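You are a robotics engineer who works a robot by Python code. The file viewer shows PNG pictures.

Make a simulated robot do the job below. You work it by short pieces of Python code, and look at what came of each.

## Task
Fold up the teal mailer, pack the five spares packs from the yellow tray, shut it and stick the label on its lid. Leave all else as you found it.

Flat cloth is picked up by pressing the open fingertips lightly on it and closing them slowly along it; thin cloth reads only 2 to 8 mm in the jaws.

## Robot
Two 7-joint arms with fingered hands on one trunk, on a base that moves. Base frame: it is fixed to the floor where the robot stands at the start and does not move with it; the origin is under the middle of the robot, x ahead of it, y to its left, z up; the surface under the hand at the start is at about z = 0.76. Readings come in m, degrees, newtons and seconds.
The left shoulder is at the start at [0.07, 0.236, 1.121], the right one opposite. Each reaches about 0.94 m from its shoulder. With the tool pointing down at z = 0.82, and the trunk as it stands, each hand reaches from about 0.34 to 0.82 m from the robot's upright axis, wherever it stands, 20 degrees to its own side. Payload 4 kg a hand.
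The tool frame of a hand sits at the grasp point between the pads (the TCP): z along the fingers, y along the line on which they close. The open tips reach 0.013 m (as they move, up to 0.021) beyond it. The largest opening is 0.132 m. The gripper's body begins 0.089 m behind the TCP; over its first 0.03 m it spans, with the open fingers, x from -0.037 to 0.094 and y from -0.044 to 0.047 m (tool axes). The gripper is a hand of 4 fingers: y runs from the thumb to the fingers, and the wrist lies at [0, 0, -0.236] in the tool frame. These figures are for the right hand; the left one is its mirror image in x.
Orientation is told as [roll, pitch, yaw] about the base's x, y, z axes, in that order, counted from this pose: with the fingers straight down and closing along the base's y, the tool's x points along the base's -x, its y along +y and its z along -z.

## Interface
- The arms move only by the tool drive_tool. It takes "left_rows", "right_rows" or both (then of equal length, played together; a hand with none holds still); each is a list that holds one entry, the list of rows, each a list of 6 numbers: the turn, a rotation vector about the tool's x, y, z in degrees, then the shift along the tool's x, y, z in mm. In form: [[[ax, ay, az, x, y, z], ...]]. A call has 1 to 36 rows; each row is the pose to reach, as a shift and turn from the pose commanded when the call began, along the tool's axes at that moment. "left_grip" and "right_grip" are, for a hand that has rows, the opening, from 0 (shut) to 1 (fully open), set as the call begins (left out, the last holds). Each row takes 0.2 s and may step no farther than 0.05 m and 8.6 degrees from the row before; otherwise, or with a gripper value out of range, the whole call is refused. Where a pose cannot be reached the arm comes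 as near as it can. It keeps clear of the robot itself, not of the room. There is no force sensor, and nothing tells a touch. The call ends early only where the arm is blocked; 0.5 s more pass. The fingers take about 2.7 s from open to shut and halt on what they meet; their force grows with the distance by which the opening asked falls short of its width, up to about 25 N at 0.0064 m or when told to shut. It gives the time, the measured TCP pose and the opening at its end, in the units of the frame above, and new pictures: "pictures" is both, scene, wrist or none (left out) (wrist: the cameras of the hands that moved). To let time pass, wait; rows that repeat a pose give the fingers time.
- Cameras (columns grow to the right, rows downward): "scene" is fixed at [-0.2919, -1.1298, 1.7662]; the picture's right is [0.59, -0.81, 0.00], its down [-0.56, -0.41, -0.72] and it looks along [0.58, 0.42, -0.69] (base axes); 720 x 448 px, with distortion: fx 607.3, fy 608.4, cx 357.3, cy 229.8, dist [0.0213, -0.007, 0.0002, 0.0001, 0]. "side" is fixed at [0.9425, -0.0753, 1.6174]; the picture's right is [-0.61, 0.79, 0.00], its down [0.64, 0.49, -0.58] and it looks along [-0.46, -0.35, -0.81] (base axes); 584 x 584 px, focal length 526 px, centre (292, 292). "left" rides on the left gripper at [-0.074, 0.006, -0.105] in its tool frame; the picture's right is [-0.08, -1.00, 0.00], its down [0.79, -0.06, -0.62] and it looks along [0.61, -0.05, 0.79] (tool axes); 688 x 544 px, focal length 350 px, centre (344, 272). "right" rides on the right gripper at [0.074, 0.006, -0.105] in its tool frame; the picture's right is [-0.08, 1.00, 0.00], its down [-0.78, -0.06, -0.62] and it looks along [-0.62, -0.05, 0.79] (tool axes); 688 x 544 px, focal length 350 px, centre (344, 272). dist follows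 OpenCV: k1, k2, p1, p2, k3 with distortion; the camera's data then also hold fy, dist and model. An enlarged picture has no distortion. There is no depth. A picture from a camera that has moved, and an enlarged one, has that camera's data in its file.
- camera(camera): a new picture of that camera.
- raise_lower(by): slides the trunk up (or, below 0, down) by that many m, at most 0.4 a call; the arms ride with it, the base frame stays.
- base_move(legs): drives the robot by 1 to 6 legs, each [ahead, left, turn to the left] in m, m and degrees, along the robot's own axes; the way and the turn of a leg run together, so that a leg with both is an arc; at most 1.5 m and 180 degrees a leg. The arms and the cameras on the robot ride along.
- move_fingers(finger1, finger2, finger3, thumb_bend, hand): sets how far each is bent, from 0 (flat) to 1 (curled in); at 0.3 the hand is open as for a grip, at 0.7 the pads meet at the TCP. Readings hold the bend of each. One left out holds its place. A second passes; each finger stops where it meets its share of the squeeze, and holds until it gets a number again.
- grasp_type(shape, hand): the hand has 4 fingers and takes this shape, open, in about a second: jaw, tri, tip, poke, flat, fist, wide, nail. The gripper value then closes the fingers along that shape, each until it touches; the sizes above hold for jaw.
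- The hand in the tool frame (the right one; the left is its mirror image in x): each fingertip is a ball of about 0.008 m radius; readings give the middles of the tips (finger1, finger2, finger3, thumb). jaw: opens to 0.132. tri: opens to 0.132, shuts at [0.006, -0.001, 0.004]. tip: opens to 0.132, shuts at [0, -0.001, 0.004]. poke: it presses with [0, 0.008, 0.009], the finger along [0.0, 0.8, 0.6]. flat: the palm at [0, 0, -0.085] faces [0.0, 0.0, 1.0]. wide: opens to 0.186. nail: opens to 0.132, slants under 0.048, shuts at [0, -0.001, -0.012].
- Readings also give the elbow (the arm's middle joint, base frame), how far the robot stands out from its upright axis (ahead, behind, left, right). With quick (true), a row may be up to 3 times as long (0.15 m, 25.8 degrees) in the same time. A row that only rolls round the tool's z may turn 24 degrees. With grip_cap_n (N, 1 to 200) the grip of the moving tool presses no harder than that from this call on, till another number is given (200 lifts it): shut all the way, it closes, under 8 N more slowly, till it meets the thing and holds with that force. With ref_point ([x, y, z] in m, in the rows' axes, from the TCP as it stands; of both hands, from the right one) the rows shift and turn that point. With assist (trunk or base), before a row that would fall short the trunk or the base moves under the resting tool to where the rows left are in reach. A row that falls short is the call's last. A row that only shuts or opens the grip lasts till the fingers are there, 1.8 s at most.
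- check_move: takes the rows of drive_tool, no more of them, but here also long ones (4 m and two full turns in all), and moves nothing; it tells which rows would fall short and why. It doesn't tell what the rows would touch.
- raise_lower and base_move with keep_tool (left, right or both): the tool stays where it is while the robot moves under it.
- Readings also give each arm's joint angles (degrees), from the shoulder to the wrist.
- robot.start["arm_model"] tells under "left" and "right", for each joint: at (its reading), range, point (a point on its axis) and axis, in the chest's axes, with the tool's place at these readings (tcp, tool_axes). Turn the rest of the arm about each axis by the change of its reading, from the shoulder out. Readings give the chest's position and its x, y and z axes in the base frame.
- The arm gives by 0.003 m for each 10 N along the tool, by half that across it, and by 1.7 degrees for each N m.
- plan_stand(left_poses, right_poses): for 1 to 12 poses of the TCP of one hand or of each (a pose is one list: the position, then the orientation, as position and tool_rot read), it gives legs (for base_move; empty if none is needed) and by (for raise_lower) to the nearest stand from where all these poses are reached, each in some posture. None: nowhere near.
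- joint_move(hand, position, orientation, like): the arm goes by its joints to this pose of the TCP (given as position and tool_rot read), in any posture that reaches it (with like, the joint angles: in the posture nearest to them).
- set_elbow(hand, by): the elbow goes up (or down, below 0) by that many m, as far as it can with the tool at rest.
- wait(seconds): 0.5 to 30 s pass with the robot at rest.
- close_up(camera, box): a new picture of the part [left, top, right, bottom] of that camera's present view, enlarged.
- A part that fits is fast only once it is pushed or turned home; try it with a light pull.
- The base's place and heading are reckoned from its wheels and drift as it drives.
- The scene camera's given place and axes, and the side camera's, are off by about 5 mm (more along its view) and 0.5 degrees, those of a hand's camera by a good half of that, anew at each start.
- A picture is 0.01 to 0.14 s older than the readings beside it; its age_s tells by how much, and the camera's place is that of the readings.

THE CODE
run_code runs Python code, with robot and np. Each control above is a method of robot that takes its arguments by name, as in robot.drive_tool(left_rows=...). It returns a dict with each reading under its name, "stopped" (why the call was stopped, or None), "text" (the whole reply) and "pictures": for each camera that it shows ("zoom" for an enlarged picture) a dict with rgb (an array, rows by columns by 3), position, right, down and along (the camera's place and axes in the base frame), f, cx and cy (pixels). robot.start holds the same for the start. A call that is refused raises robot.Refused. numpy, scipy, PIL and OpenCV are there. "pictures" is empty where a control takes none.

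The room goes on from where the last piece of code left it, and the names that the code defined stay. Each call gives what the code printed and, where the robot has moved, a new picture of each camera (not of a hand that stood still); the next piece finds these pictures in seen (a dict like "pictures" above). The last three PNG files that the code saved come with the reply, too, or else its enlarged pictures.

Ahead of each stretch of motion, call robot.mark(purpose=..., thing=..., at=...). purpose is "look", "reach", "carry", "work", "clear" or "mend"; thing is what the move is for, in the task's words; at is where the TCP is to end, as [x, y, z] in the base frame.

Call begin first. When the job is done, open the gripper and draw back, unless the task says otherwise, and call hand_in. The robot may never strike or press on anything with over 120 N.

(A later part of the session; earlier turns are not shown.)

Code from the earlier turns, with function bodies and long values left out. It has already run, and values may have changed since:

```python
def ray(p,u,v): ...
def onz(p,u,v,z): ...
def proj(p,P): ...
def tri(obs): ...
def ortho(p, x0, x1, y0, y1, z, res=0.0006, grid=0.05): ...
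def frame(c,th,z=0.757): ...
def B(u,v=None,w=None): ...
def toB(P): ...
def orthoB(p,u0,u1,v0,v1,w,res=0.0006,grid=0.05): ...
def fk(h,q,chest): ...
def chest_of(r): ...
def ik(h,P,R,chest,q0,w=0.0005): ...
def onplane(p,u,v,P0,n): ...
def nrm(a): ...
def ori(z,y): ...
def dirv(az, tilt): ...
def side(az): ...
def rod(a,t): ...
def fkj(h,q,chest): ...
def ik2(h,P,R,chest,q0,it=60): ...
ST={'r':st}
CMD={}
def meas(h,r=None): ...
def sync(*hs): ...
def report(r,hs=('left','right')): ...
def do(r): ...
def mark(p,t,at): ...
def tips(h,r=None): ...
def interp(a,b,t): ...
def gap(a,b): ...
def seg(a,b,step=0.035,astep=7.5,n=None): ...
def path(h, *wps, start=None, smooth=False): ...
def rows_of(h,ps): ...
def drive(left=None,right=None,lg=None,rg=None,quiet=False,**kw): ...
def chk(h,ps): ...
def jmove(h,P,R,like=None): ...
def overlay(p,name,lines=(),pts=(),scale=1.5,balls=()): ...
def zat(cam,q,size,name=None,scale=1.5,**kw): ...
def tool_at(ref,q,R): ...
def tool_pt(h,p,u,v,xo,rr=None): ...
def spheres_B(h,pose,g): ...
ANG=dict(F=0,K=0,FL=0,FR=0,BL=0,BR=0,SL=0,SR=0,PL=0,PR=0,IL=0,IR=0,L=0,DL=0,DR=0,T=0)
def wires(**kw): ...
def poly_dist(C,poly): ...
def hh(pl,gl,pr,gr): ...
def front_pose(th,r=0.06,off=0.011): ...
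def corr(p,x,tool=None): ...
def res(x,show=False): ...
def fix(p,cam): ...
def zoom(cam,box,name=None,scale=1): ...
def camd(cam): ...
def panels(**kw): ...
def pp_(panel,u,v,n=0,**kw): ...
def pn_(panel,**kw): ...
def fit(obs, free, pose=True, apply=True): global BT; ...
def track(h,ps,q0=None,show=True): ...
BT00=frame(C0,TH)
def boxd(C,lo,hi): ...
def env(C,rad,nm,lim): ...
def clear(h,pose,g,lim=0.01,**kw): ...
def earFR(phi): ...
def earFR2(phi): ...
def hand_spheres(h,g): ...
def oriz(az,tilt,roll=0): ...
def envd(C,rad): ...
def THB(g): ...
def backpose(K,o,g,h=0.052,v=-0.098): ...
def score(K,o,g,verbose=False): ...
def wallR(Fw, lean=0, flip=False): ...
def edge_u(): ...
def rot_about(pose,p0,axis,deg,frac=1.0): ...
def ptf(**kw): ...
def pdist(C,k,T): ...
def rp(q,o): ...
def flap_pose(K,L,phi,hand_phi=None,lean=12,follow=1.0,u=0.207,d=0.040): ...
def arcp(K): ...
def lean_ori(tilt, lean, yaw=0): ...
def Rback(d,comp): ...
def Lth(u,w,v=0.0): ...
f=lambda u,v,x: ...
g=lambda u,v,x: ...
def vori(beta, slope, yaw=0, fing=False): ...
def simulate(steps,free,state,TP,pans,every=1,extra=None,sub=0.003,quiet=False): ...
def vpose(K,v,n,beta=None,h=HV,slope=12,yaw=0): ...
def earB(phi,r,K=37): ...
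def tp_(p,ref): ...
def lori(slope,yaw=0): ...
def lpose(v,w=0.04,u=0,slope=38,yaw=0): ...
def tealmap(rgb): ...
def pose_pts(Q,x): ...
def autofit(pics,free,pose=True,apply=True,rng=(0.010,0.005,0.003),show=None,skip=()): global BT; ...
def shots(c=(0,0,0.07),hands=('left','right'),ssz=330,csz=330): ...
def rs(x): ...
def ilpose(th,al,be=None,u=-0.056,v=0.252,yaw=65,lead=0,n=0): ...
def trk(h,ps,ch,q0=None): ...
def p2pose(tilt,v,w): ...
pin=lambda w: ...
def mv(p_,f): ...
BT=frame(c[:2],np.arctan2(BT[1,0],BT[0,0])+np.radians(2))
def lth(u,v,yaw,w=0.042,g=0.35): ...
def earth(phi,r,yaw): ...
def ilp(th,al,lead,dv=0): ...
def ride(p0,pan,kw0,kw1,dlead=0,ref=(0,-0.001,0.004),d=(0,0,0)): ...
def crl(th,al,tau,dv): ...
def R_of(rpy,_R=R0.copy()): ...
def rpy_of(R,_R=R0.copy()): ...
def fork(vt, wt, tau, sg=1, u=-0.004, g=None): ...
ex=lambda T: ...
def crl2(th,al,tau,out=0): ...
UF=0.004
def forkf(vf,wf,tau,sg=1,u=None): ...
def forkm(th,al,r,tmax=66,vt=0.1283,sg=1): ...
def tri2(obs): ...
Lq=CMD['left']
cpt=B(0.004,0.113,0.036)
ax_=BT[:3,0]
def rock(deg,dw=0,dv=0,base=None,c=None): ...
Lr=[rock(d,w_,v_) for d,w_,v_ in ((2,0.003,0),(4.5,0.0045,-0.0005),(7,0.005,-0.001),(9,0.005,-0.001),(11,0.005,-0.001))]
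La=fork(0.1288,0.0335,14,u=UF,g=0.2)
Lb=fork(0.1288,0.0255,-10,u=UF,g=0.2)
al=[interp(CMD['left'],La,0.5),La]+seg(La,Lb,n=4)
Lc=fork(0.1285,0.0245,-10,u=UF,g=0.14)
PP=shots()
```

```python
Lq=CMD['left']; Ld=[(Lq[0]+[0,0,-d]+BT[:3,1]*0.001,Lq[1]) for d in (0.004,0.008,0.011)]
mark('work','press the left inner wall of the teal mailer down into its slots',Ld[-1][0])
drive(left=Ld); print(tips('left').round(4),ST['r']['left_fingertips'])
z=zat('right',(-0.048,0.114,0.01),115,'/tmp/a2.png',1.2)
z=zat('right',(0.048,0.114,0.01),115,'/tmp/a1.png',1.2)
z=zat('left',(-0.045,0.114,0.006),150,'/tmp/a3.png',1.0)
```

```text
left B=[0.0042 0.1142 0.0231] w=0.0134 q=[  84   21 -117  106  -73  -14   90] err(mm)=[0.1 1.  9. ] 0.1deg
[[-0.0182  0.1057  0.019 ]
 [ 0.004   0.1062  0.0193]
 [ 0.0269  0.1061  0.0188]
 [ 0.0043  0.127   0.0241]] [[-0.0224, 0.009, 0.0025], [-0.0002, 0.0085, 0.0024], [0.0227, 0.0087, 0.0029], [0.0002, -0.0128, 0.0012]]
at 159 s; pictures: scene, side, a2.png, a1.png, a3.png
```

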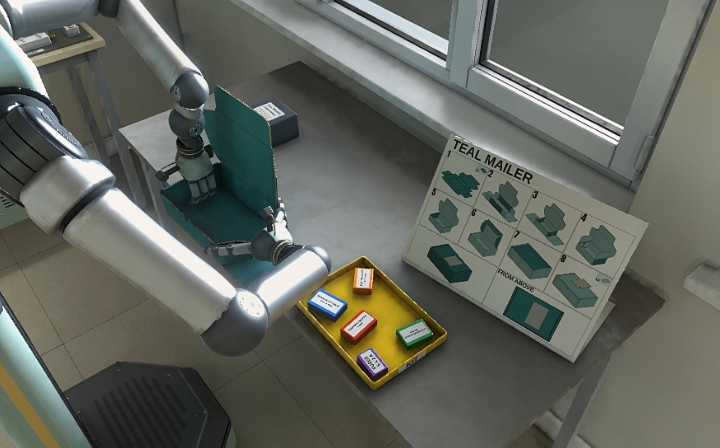

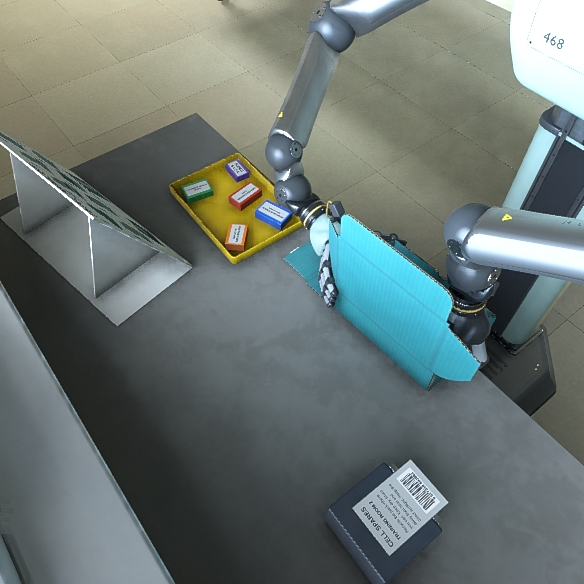

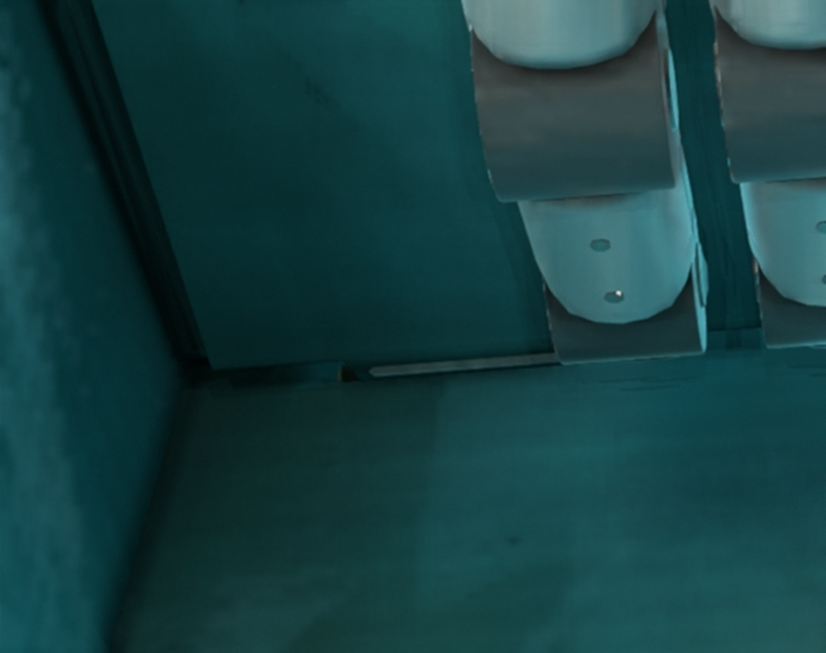

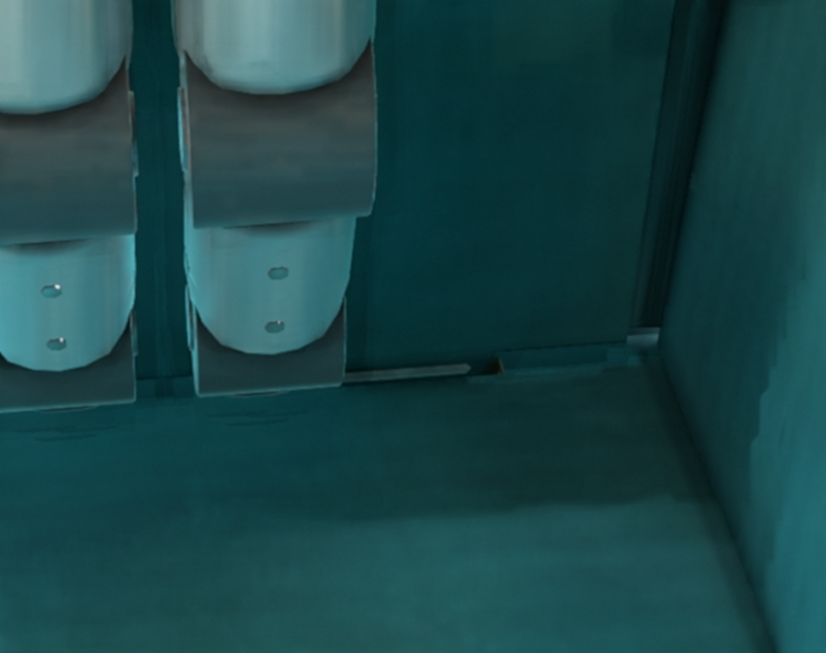

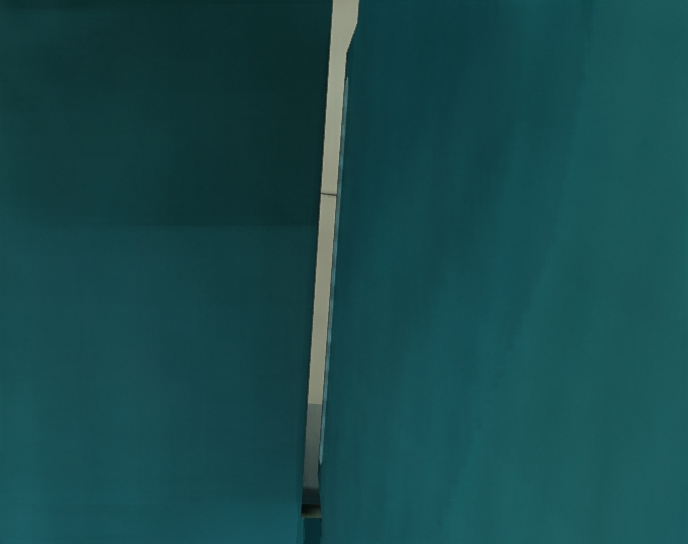

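```python
Ld=[(Lq[0]+[0,0,-d]+BT[:3,1]*0.002,Lq[1]) for d in (0.009,0.005,0.001)]
mark('clear','left inner wall of the teal mailer',Ld[-1][0])
drive(left=Ld,lg=0.16); print(tips('left').round(4),ST['r']['left_fingertips'])
z=zat('right',(-0.048,0.114,0.01),115,'/tmp/a2.png',1.2)
z=zat('right',(0,0.1,0.04),240,'/tmp/a1.png',1.3)
z=zat('left',(-0.045,0.114,0.006),150,'/tmp/a3.png',1.0)
```

```text
left B=[0.0039 0.1146 0.0238] w=0.0208 q=[  84   21 -118  106  -73  -14   90] err(mm)=[-0.2  0.5 -0.3] 0.3deg
[[-0.0188  0.1038  0.0187]
 [ 0.0041  0.1042  0.0183]
 [ 0.0261  0.104   0.0188]
 [ 0.0039  0.1333  0.0247]] [[-0.0226, 0.0115, 0.0032], [0.0003, 0.0112, 0.0036], [0.0223, 0.0113, 0.0031], [0.0, -0.0186, 0.0023]]
at 160 s; pictures: scene, left, side, a2.png, a1.png, a3.png
```

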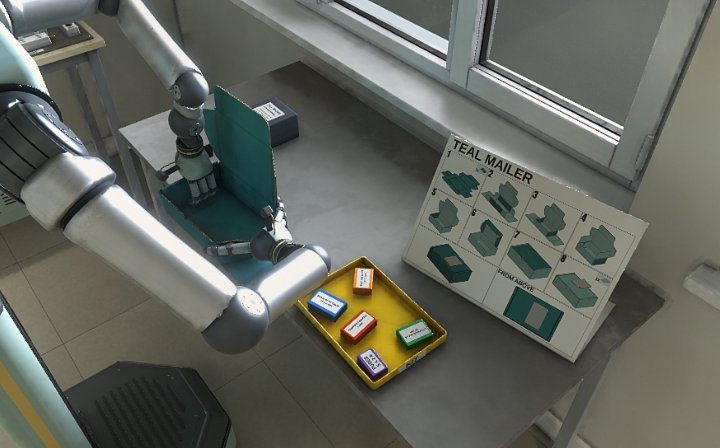

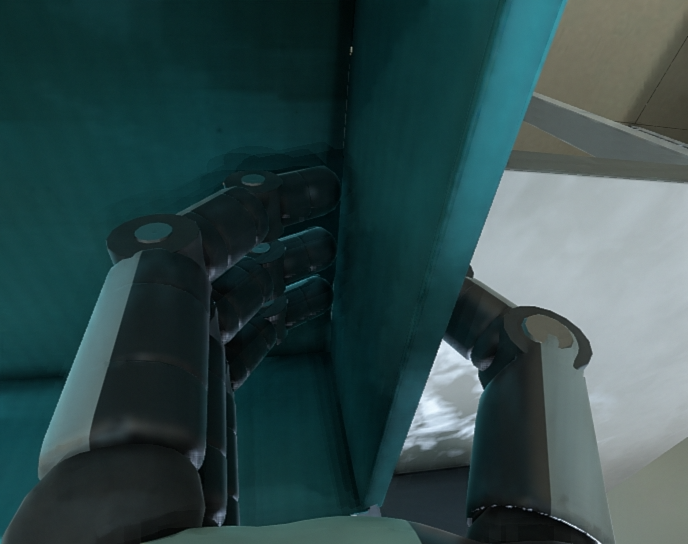

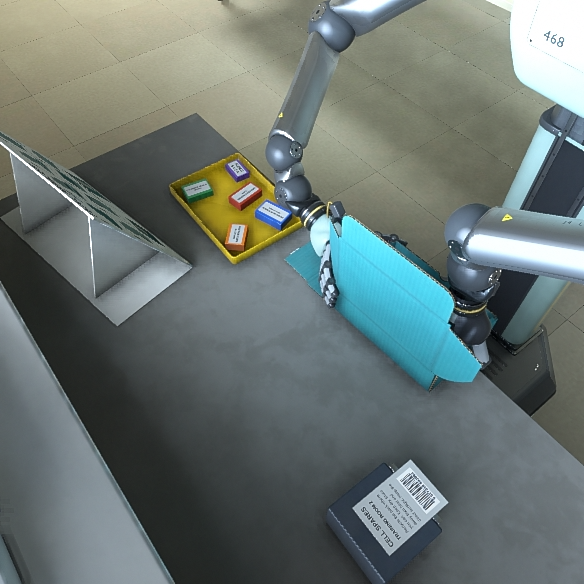

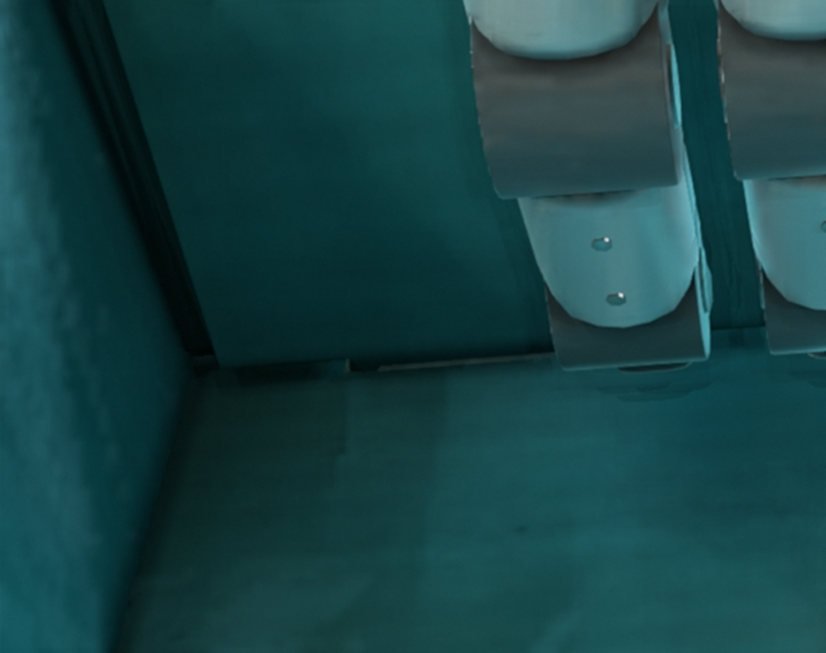

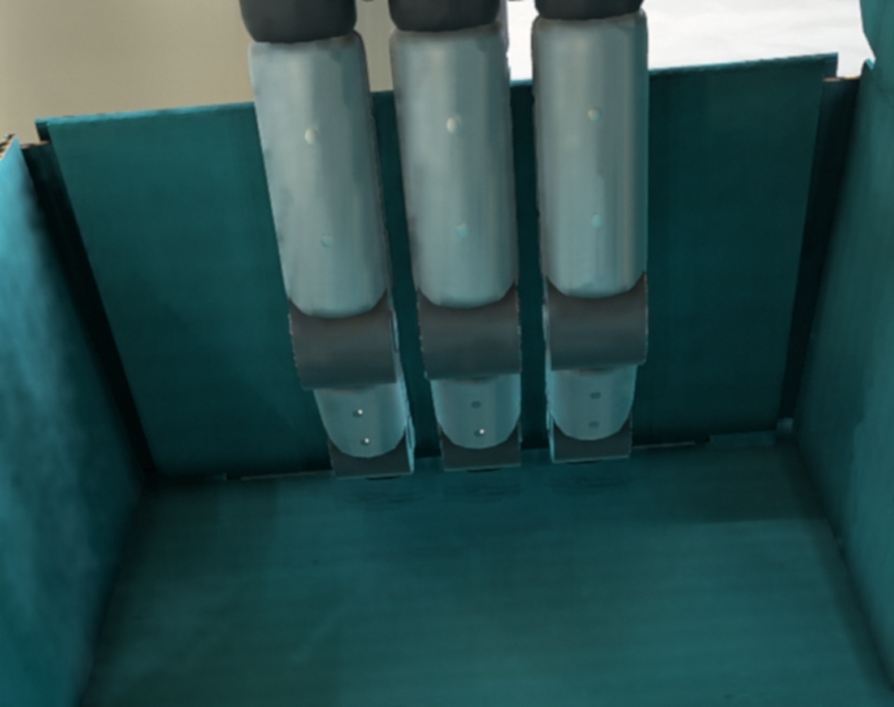

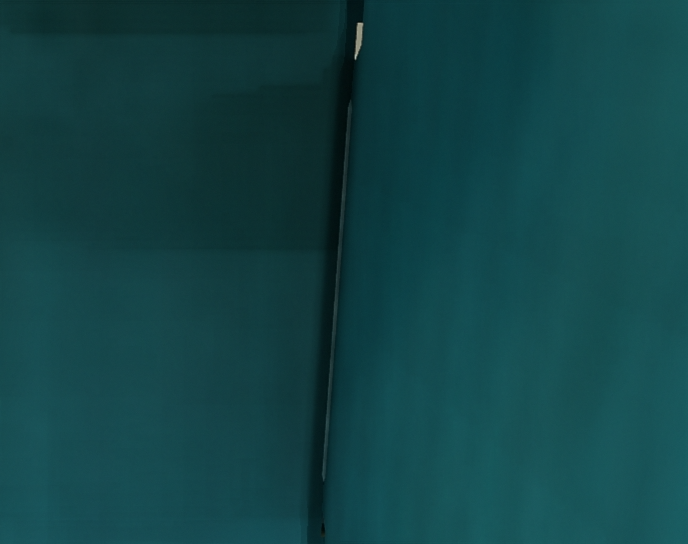

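```python
ANG.update(SL=89,PL=90,IL=88,FL=90,BL=90)
PP=shots(); autofit(PP,['F','K','L'],skip=('FL','BL','FR','BR','IL','PL'))
print(edge_u(), np.degrees(np.arctan2(BT[1,0],BT[0,0]))+14.8, 'centre in BT00',((B(0,0,0)-BT00[:3,3])@BT00[:3,:3]).round(3))
BTs=BT.copy(); piv=B(0,0.12,0); dth=-4.5
Rr_=[rot_about(CMD['right'],piv,[0,0,1],dth*f) for f in (0.15,0.4,0.65,0.88,1.0)]
Lq=CMD['left']; up=-Lq[1][:,2]
L1=[(Lq[0]+np.array([0,0,d])+BT[:3,1]*v_,Lq[1]) for d,v_ in ((0.004,-0.001),(0.018,-0.002),(0.045,-0.004),(0.072,-0.008))]
c=rot_about((B(0,0,0),np.eye(3)),piv,[0,0,1],dth)[0]; BT=frame(c[:2],np.arctan2(BT[1,0],BT[0,0])+np.radians(dth)); BTn=BT.copy()
def pinp(tau,w=0.014,v=0.022,u=0.0): return fork(v,w,tau,u=u,g=1.0)
L2=path('left',(fork(0.115,0.125,8,u=0,g=1.0)[0],fork(0.115,0.125,8,u=0,g=1.0)[1]),pinp(26,0.085,0.05),pinp(34,0.035),start=L1[-1],smooth=True)
for i,p_ in enumerate(L1+L2): print(toB(p_[0]).round(3),clear('left',p_,round(min(1,0.16+0.075*i),2),0.008),'|',hh(p_,1.0,Rr_[-1],1.3))
for tau in (34,25,17): print(tau,tp_(pinp(tau),(0,0.074,0.005)).round(3),clear('left',pinp(tau),1.0,0.008,FR=115,BR=115))
BT=BTs.copy(); chk('left',L1+L2)
```

```text
shift [-0.1  2.7 -0.1] {'F': 88.3, 'K': 87.0, 'L': -1.3} n [142, 135, 15, 53] med err [0.9, 0.7, 0.3, 0.8]
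-0.03465278799152292 3.6809412933231194 centre in BT00 [-0.077  0.025  0.   ]
[0.005 0.111 0.028] floor:f1.3.00 6, FL:th.3.00 7, BL:th.3.00 5, SL:th.3.00 2, IL:f3.3.00 7, table:f1.3.00 8 | f1.2.00-th.3.00 143
[0.005 0.11  0.042] SL:th.3.00 5 | f1.2.00-th.3.00 141
[0.005 0.108 0.069] SL:th.3.00 8 | f3.2.00-f1.3.00 138
[0.005 0.104 0.096]  | f3.2.50-f1.3.00 135
[0.004 0.083 0.111]  | f3.3.00-f1.3.00 117
[0.002 0.061 0.125]  | f3.3.00-f1.3.00 106
[0.    0.041 0.134]  | f3.3.00-f1.3.00 100
[0.    0.021 0.134]  | f3.3.00-f1.2.75 94
[-0.     0.002  0.128]  | f3.3.00-f1.1.75 86
[-0.    -0.015  0.118]  | f3.3.00-f1.1.25 76
[ 0.    -0.028  0.101]  | f3.3.00-f1.1.25 63
[ 0.    -0.039  0.081]  | f3.3.00-f1.1.00 51
34 [ 0.    -0.103  0.097] floor:th.3.00 -0, table:th.3.00 2
25 [ 0.    -0.114  0.076] floor:th.3.00 -0, table:th.3.00 2
17 [ 0.    -0.122  0.057] floor:th.3.00 -0, FR:f1.2.00 6, BR:f3.1.75 7, table:th.3.00 2
every row is in reach
left fingertips at the last pose, as now bent (base frame): [[0.334, -0.267, 0.842], [0.356, -0.273, 0.842], [0.378, -0.279, 0.842], [0.363, -0.249, 0.826]]
at 160 s; pictures: scene, side, 391_zoom.png, 392_zoom.png
```

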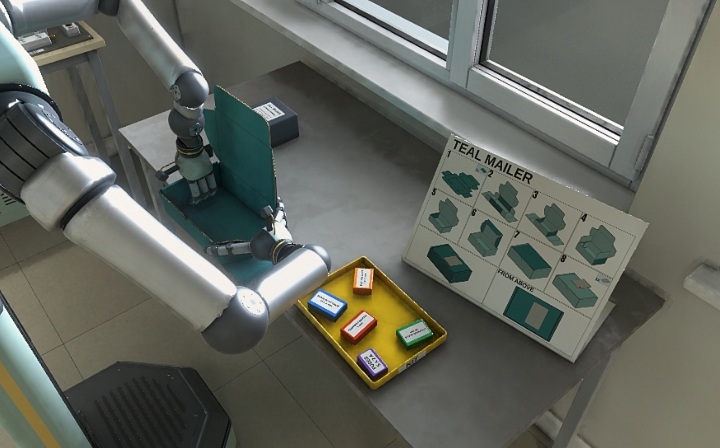

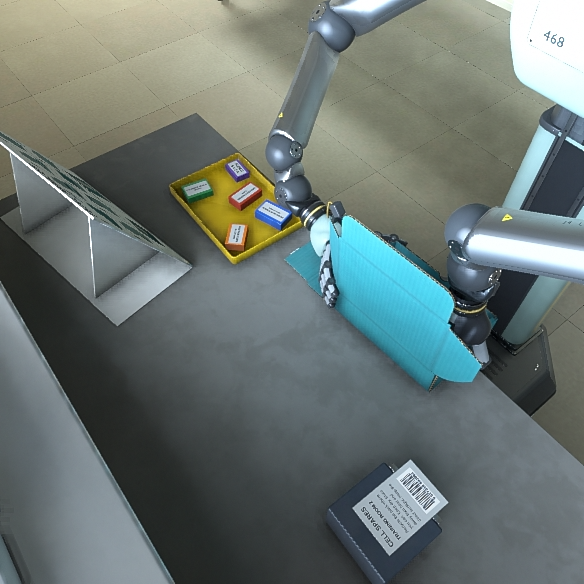

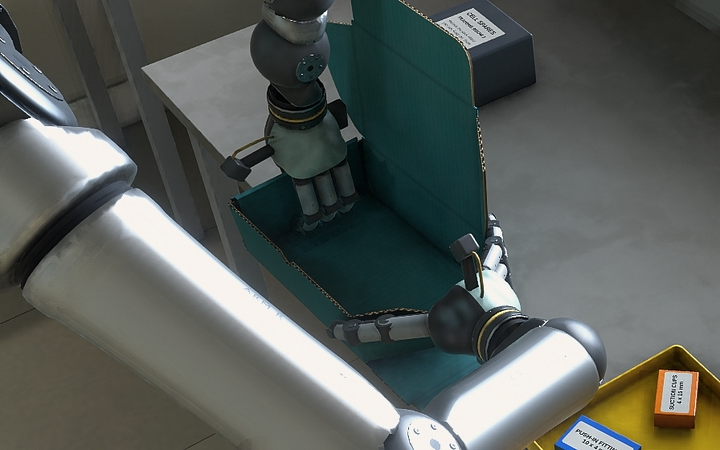

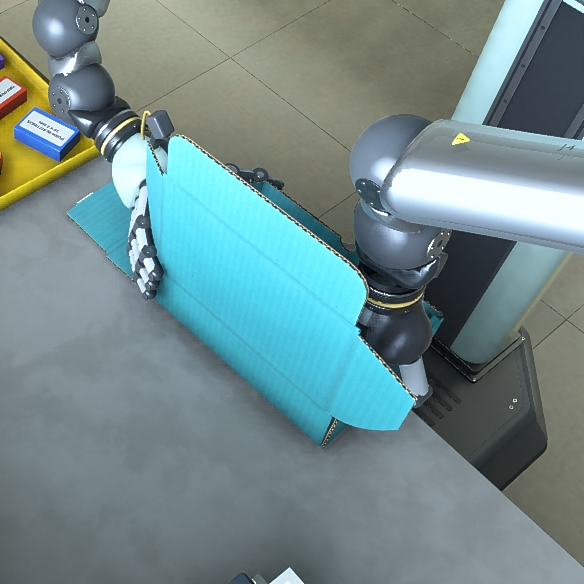

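```python
mark('clear','left inner wall of the teal mailer',L1[2][0])
drive(left=L1[:3],lg=1.0); print(tips('left').round(4))
z=zat('right',(0,0.1,0.04),240,'/tmp/a1.png',1.3)
```

```text
left B=[0.0023 0.1093 0.0698] w=0.0660 q=[  92   20 -119  112  -72   -8   94] err(mm)=[-1.7  1.9  0.7] 0.2deg
[[-0.0215  0.0708  0.0582]
 [ 0.0011  0.0705  0.0581]
 [ 0.0256  0.0701  0.0579]
 [ 0.0019  0.1524  0.0729]]
at 161 s; pictures: scene, left, side, a1.png
```

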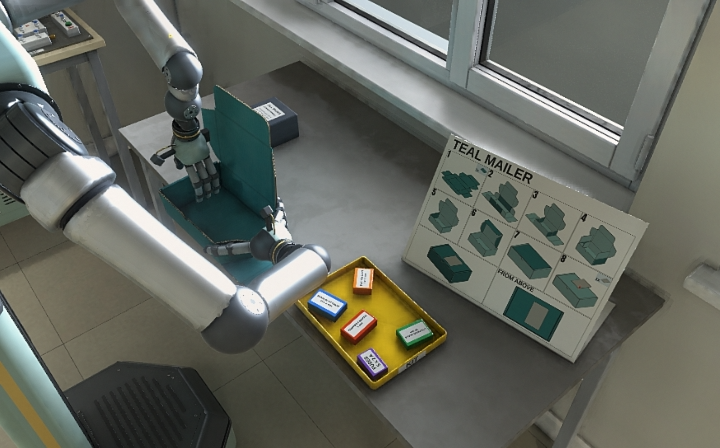

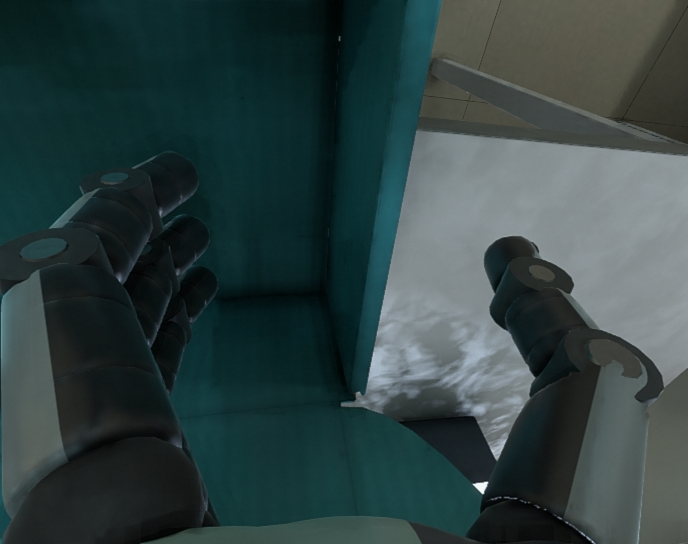

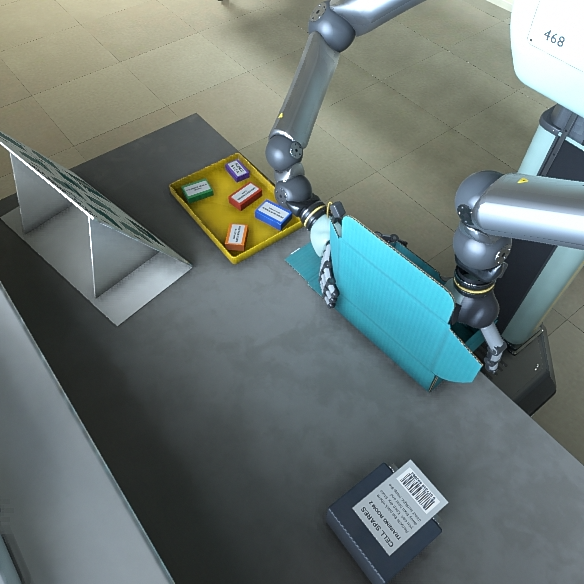

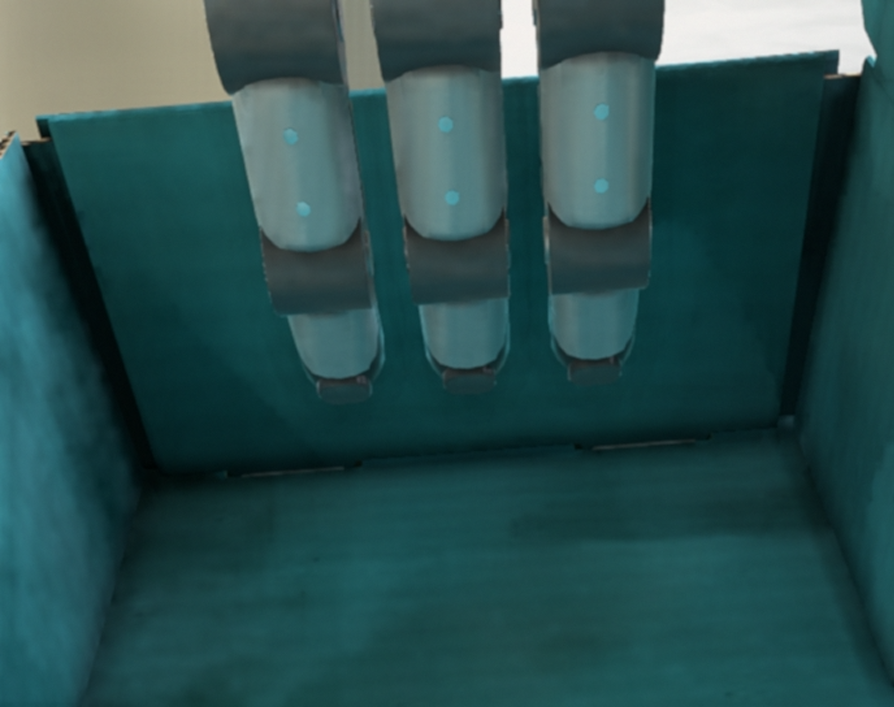

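```python
mark('work','swing the right flap of the teal mailer over the table edge',Rr_[-1][0])
drive(right=[(P+[0,0,0.001],R) for P,R in Rr_])
BT=BTn.copy()
mark('clear','front and back walls of the teal mailer',CMD['right'][0]-BT[:3,1]*0.006)
drive(right=seg(CMD['right'],(CMD['right'][0]-BT[:3,1]*0.005,CMD['right'][1]),n=2),rg=1.0)
PP=shots(); autofit(PP,['F','K','L'],skip=('FL','BL','FR','BR','IL','PL'),rng=(0.015,0.008,0.004,0.003))
print(tips('right').round(4)); print(edge_u(), np.degrees(np.arctan2(BT[1,0],BT[0,0]))+14.8)
z=zat('right',(0,0.1,0.04),240,'/tmp/a1.png',1.3)
```

```text
right B=[-0.0097 -0.0983  0.0595] w=0.1749 q=[ 20  51 -57  92 -34  37 110] err(mm)=[ 1.1  0.9 -0.7] 0.2deg
right B=[ 0.0065 -0.1052  0.0589] w=0.1789 q=[ 20  52 -57  92 -34  38 109] err(mm)=[ 0.  -0.9 -1.3] 0.2deg
shift [-0.6 -1.6  0.4] {'F': 88.1, 'K': 86.6, 'L': -0.9} n [186, 144, 27, 54] med err [0.7, 1.0, 1.2, 0.8]
[[ 0.1023 -0.1099  0.0839]
 [ 0.0997 -0.1142  0.061 ]
 [ 0.0988 -0.1178  0.0387]
 [-0.0962 -0.1157  0.0602]]
-0.022903824734137927 -0.3752067120317637
at 165 s; pictures: scene, right, left, side, a1.png
```

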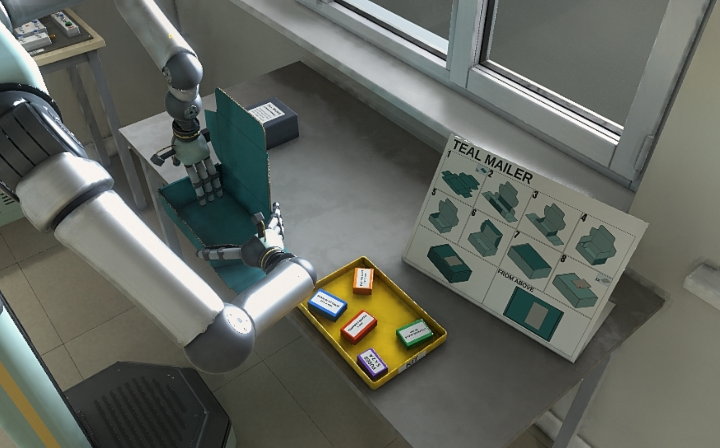

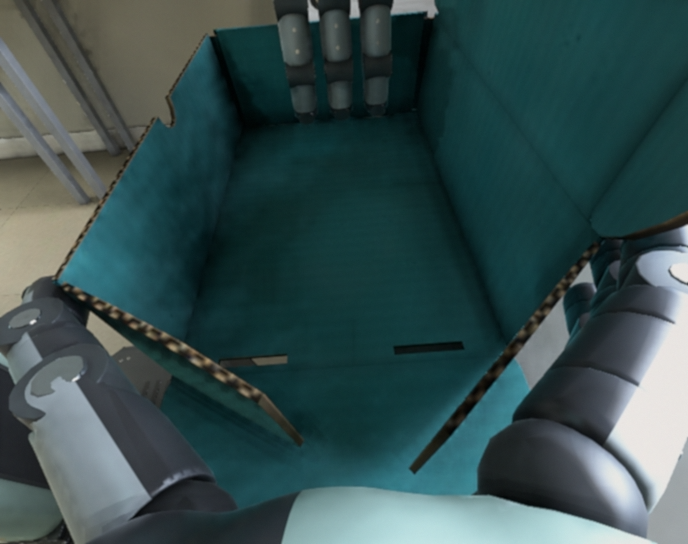

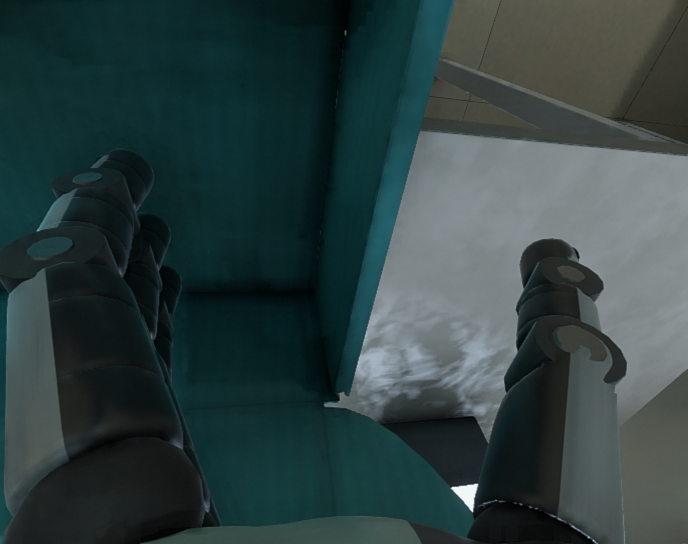

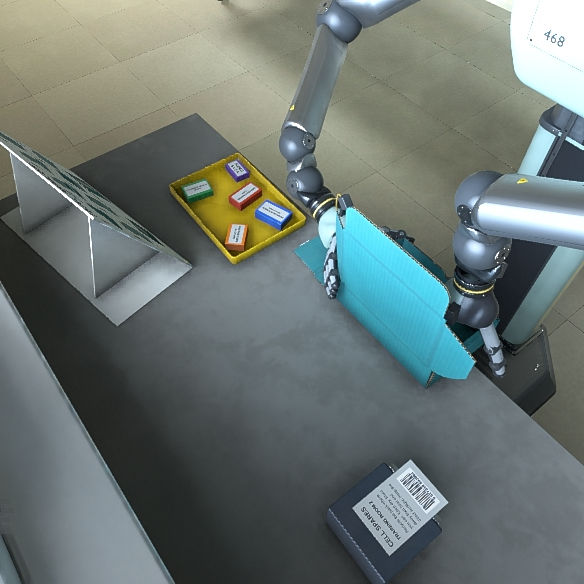

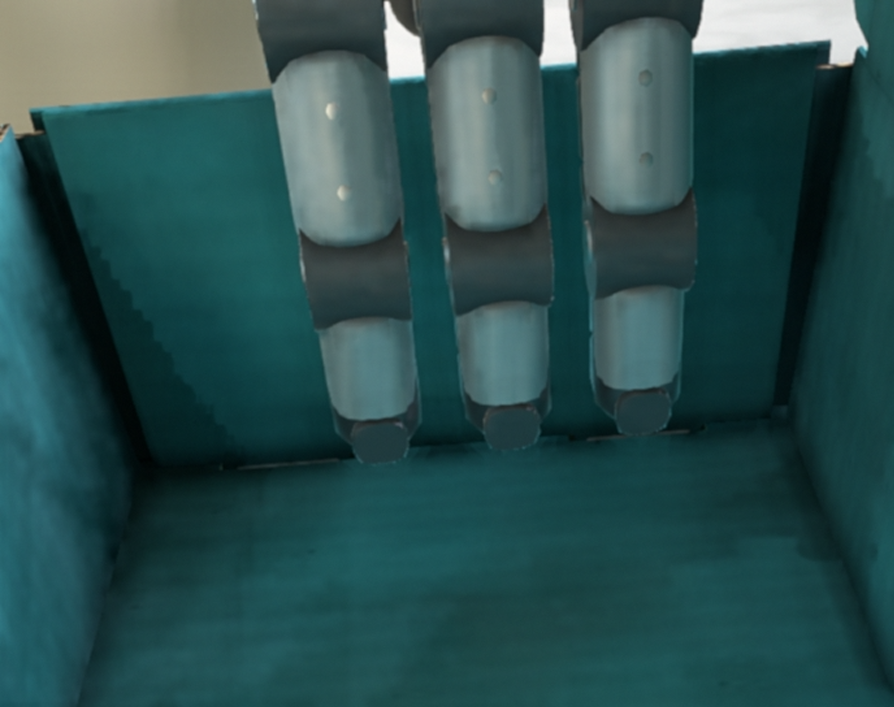

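```python
ANG.update(F=86,K=86.3,FR=58,BR=48)
Rv=vori(0,12,0,True)
def rtip(v,w=0.058,u=0.001): return (tool_at((0,0,0.0045),(u,v,w),Rv),Rv)
print(toB(CMD['right'][0]))
La=fork(0.125,0.120,8,u=0,g=1.0)
Lw=path('left',(CMD['left'][0]+[0,0,0.025],CMD['left'][1]),La,pinp(26,0.085,0.05),pinp(34,0.035),smooth=True)
print([clear('left',p_,1.0,0.008) for p_ in Lw])
Rw=[(CMD['right'][0]-BT[:3,0]*0.003-BT[:3,1]*0.003,CMD['right'][1])]; Rw+=seg(Rw[0],rtip(-0.150),n=5)
mark('reach','floor of the teal mailer',pinp(34)[0])
drive(left=Lw,right=Rw)
r=do(robot.grasp_type(shape='jaw',hand='right'))
PP=shots(); autofit(PP,['F','K','L'],skip=('FL','BL','FR','BR','IL','PL'))
print(tips('right').round(4)); print(tips('left').round(4))
overlay(PP[2],'/tmp/a1.png',lines=wires(),scale=1.3);
```

```text
[ 0.0063 -0.1027  0.0602]
['', '', '', '', '', '', '', '', '']
left B=[ 0.0011 -0.0406  0.0811] w=0.1315 q=[  79   36 -110  115  -36   -9   68] err(mm)=[ 1.1 -1.8  0.3] 0.3deg
right B=[ 0.0014 -0.153   0.0594] w=0.1855 q=[ 22  56 -58  89 -38  45 106] err(mm)=[0.4 1.4 0.5] 0.3deg
shift [-0.1 -0.3  0. ] {'F': 87.8, 'K': 86.7, 'L': -1.0} n [192, 149, 19, 48] med err [0.7, 1.0, 0.7, 0.8]
[[ 0.0765 -0.1434  0.081 ]
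 [ 0.0761 -0.1485  0.0583]
 [ 0.0766 -0.1528  0.0359]
 [-0.0759 -0.1491  0.0593]]
[[-0.022  -0.1046  0.118 ]
 [ 0.001  -0.1048  0.1184]
 [ 0.0245 -0.1047  0.1183]
 [ 0.0004  0.0201  0.0355]]
at 168 s; pictures: scene, right, left, side, a1.png
```

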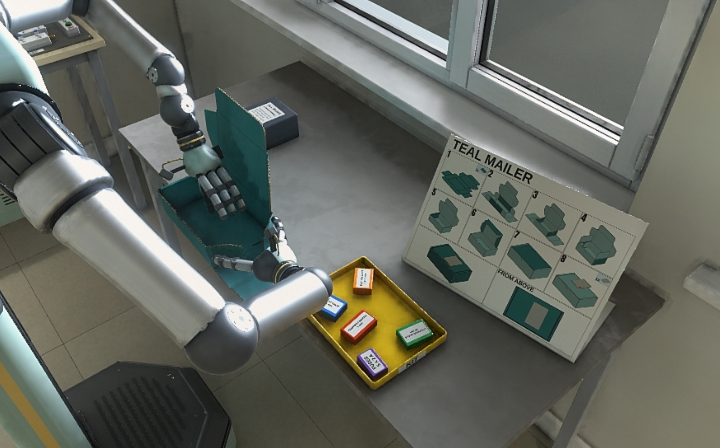

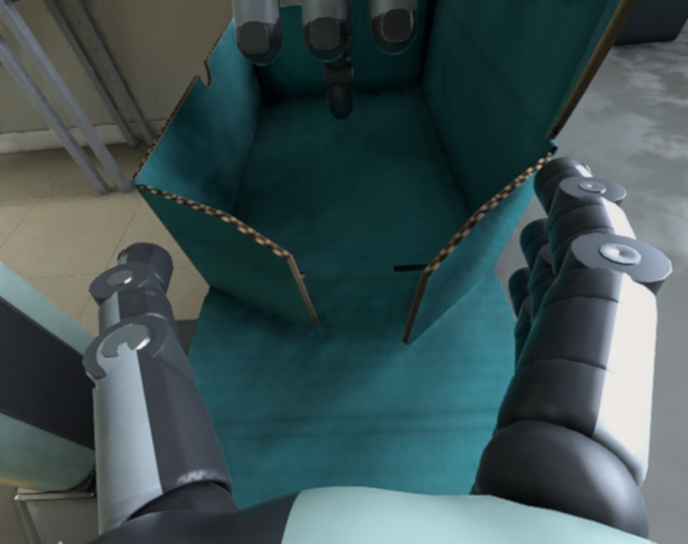

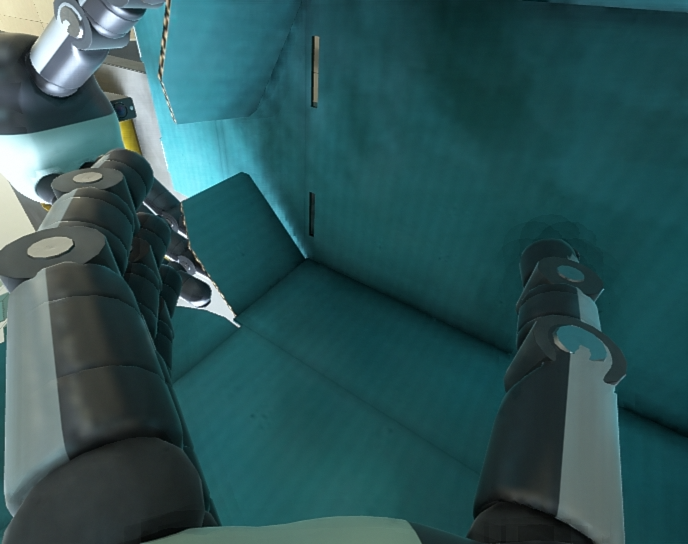

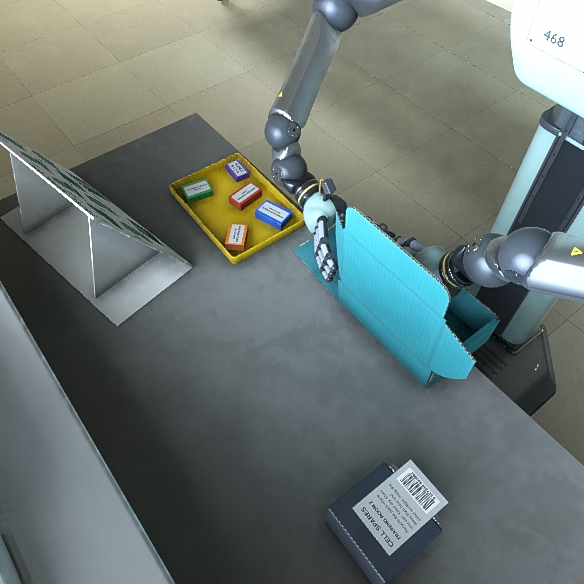

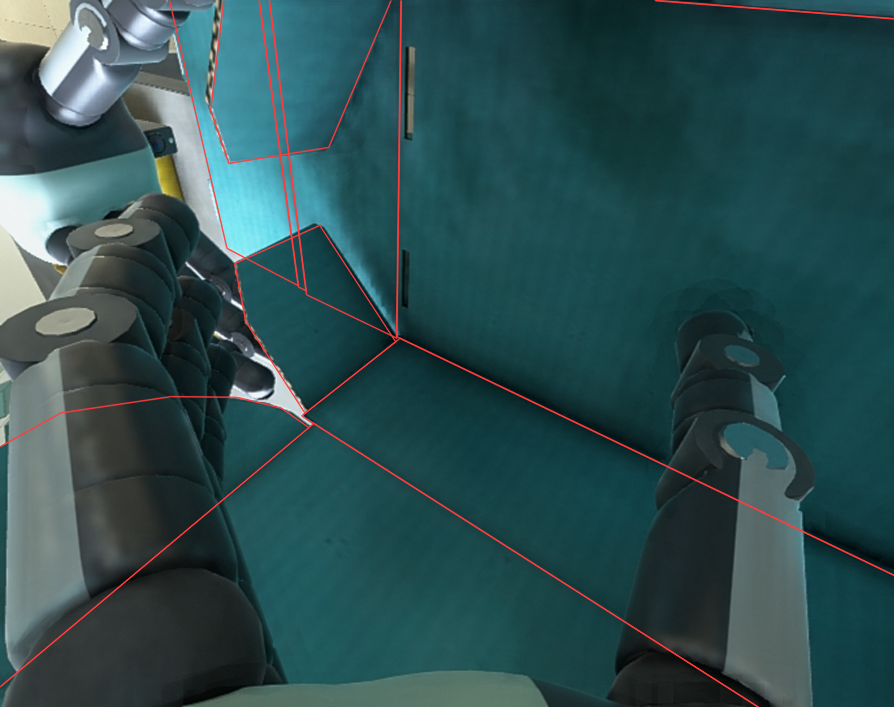

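```python
ANG.update(F=86,K=86.5)
GR=0.64
Rp=[rtip(v,0.052,0.002) for v in (-0.162,-0.150,-0.138,-0.127,-0.118,-0.112)]
st3=dict(ANG)
lg_=simulate([{'right':(p_,GR)} for p_ in Rp],['FR','BR','DR'],st3,{'FR':77,'BR':64,'DR':40},['FR','BR','DR','F','K','L','SR','IR'])
e=lg_[-1]
for tau in (34,28,22,17): print(tau,tp_(pinp(tau),(0,0.074,0.005)).round(3),clear('left',pinp(tau),1.0,0.01,FR=e['FR'],BR=e['BR']),hh(pinp(tau),1.0,Rp[-1],GR))
for v in (0.022,0.028): 
  for tau in (17,14):
    lg2=simulate([{'left':(pinp(tau,v=v),1.0)}],['FR','BR'],dict(st3,FR=110,BR=110),{'FR':80,'BR':80},['FR','BR'],quiet=True,extra=None)
    for k in range(4): lg2=simulate([{'left':(pinp(tau,v=v),1.0)}],['FR','BR'],lg2[-1],{'FR':80,'BR':80},['FR','BR'],quiet=True)
    print(v,tau,round(lg2[-1]['FR']),round(lg2[-1]['BR']),tp_(pinp(tau,v=v),(0,0.074,0.005)).round(3))
```

```text
0 FR=57 BR=49 DR=30 [0. 0. 0.]  tray:r:box 2
1 FR=57 BR=62 DR=30 [-0.6  1.2  0. ] BR<r:f1.3.00 1.3 
2 FR=71 BR=79 DR=30 [-0.2  4.6  0.1] FR<r:th.3.00 1.3, BR<r:f1.3.00 3.4 
3 FR=88 BR=98 DR=30 [ 0.8  8.3 -0. ] FR<r:th.3.00 3.5, BR<r:f1.3.00 4.9 
4 FR=103 BR=114 DR=30 [ 1.   9.7 -0.2] FR<r:th.3.00 4.9, BR<r:f1.3.00 5.4 
5 FR=114 BR=123 DR=30 [ 0.9  9.2 -0.3] FR<r:th.3.00 5.2, BR<r:f1.3.00 5.4 
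34 [-0.    -0.103  0.097] floor:th.3.00 -0, table:th.3.00 2 f3.3.00-f1.3.00 21
28 [-0.    -0.111  0.084] floor:th.3.00 -0, table:th.3.00 2 f3.3.00-f1.2.75 14
22 [ 0.    -0.117  0.069] floor:th.3.00 -0, FR:f1.2.25 8, table:th.3.00 2 f3.2.50-f1.2.75 12
17 [-0.    -0.122  0.057] floor:th.3.00 -0, FR:f1.1.75 6, table:th.3.00 2 f1.3.00-th.2.50 11
0.022 17 106 106 [-0.    -0.122  0.057]
0.022 14 108 108 [-0.    -0.124  0.049]
0.028 17 111 111 [-0.    -0.116  0.057]
0.028 14 112 112 [ 0.    -0.118  0.049]
at 168 s; pictures: none, as the robot has not moved
```

```python
Rp=[rtip(v,w_,0.002) for v,w_ in ((-0.162,0.058),(-0.150,0.057),(-0.138,0.055),(-0.127,0.053),(-0.118,0.053),(-0.113,0.053))]
WP=0.003
mark('reach','floor and right ears of the teal mailer',pinp(34,WP)[0])
drive(left=[pinp(34,0.022),pinp(34,0.012),pinp(34,WP)],right=seg(CMD['right'],Rp[0],n=3),rg=GR)
print(tips('left').round(4),ST['r']['right_bend'])
mark('work','fold the right ears of the teal mailer in',Rp[-1][0])
drive(right=Rp[1:])
print(tips('right').round(4))
ANG.update(FR=112,BR=120)
PP=shots(); autofit(PP,['F','K','L'],skip=('FL','BL','FR','BR','IL','PL'))
overlay(PP[2],'/tmp/a1.png',lines=wires(),scale=1.3);
```

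```text
left B=[ 0.0006 -0.0401  0.0588] w=0.1309 q=[  77   34 -111  112  -36  -10   68] err(mm)=[ 0.6 -1.3 10. ] 2.5deg
right B=[ 0.0018 -0.1657  0.0593] w=0.0771 q=[ 22  56 -58  88 -39  47 106] err(mm)=[-0.2  0.7  0.4] 0.3deg
[[-0.0221 -0.1059  0.0927]
 [ 0.0009 -0.106   0.0932]
 [ 0.0244 -0.1057  0.0932]
 [ 0.0003  0.0214  0.0161]] [0.48, 0.48, 0.48, 0.47]
right B=[ 0.0039 -0.1167  0.0593] w=0.0847 q=[ 22  52 -58  89 -38  41 107] err(mm)=[1.9 0.8 5.4] 1.5deg
[[ 0.0557 -0.1075  0.0814]
 [ 0.0547 -0.1111  0.0598]
 [ 0.0539 -0.1165  0.0372]
 [-0.0484 -0.1138  0.0572]]
shift [ 0.1  0.5 -0.1] {'F': 88.5, 'K': 86.7, 'L': -1.2} n [185, 152, 17, 28] med err [0.7, 1.1, 0.3, 0.9]
at 171 s; pictures: scene, right, left, side, a1.png
```

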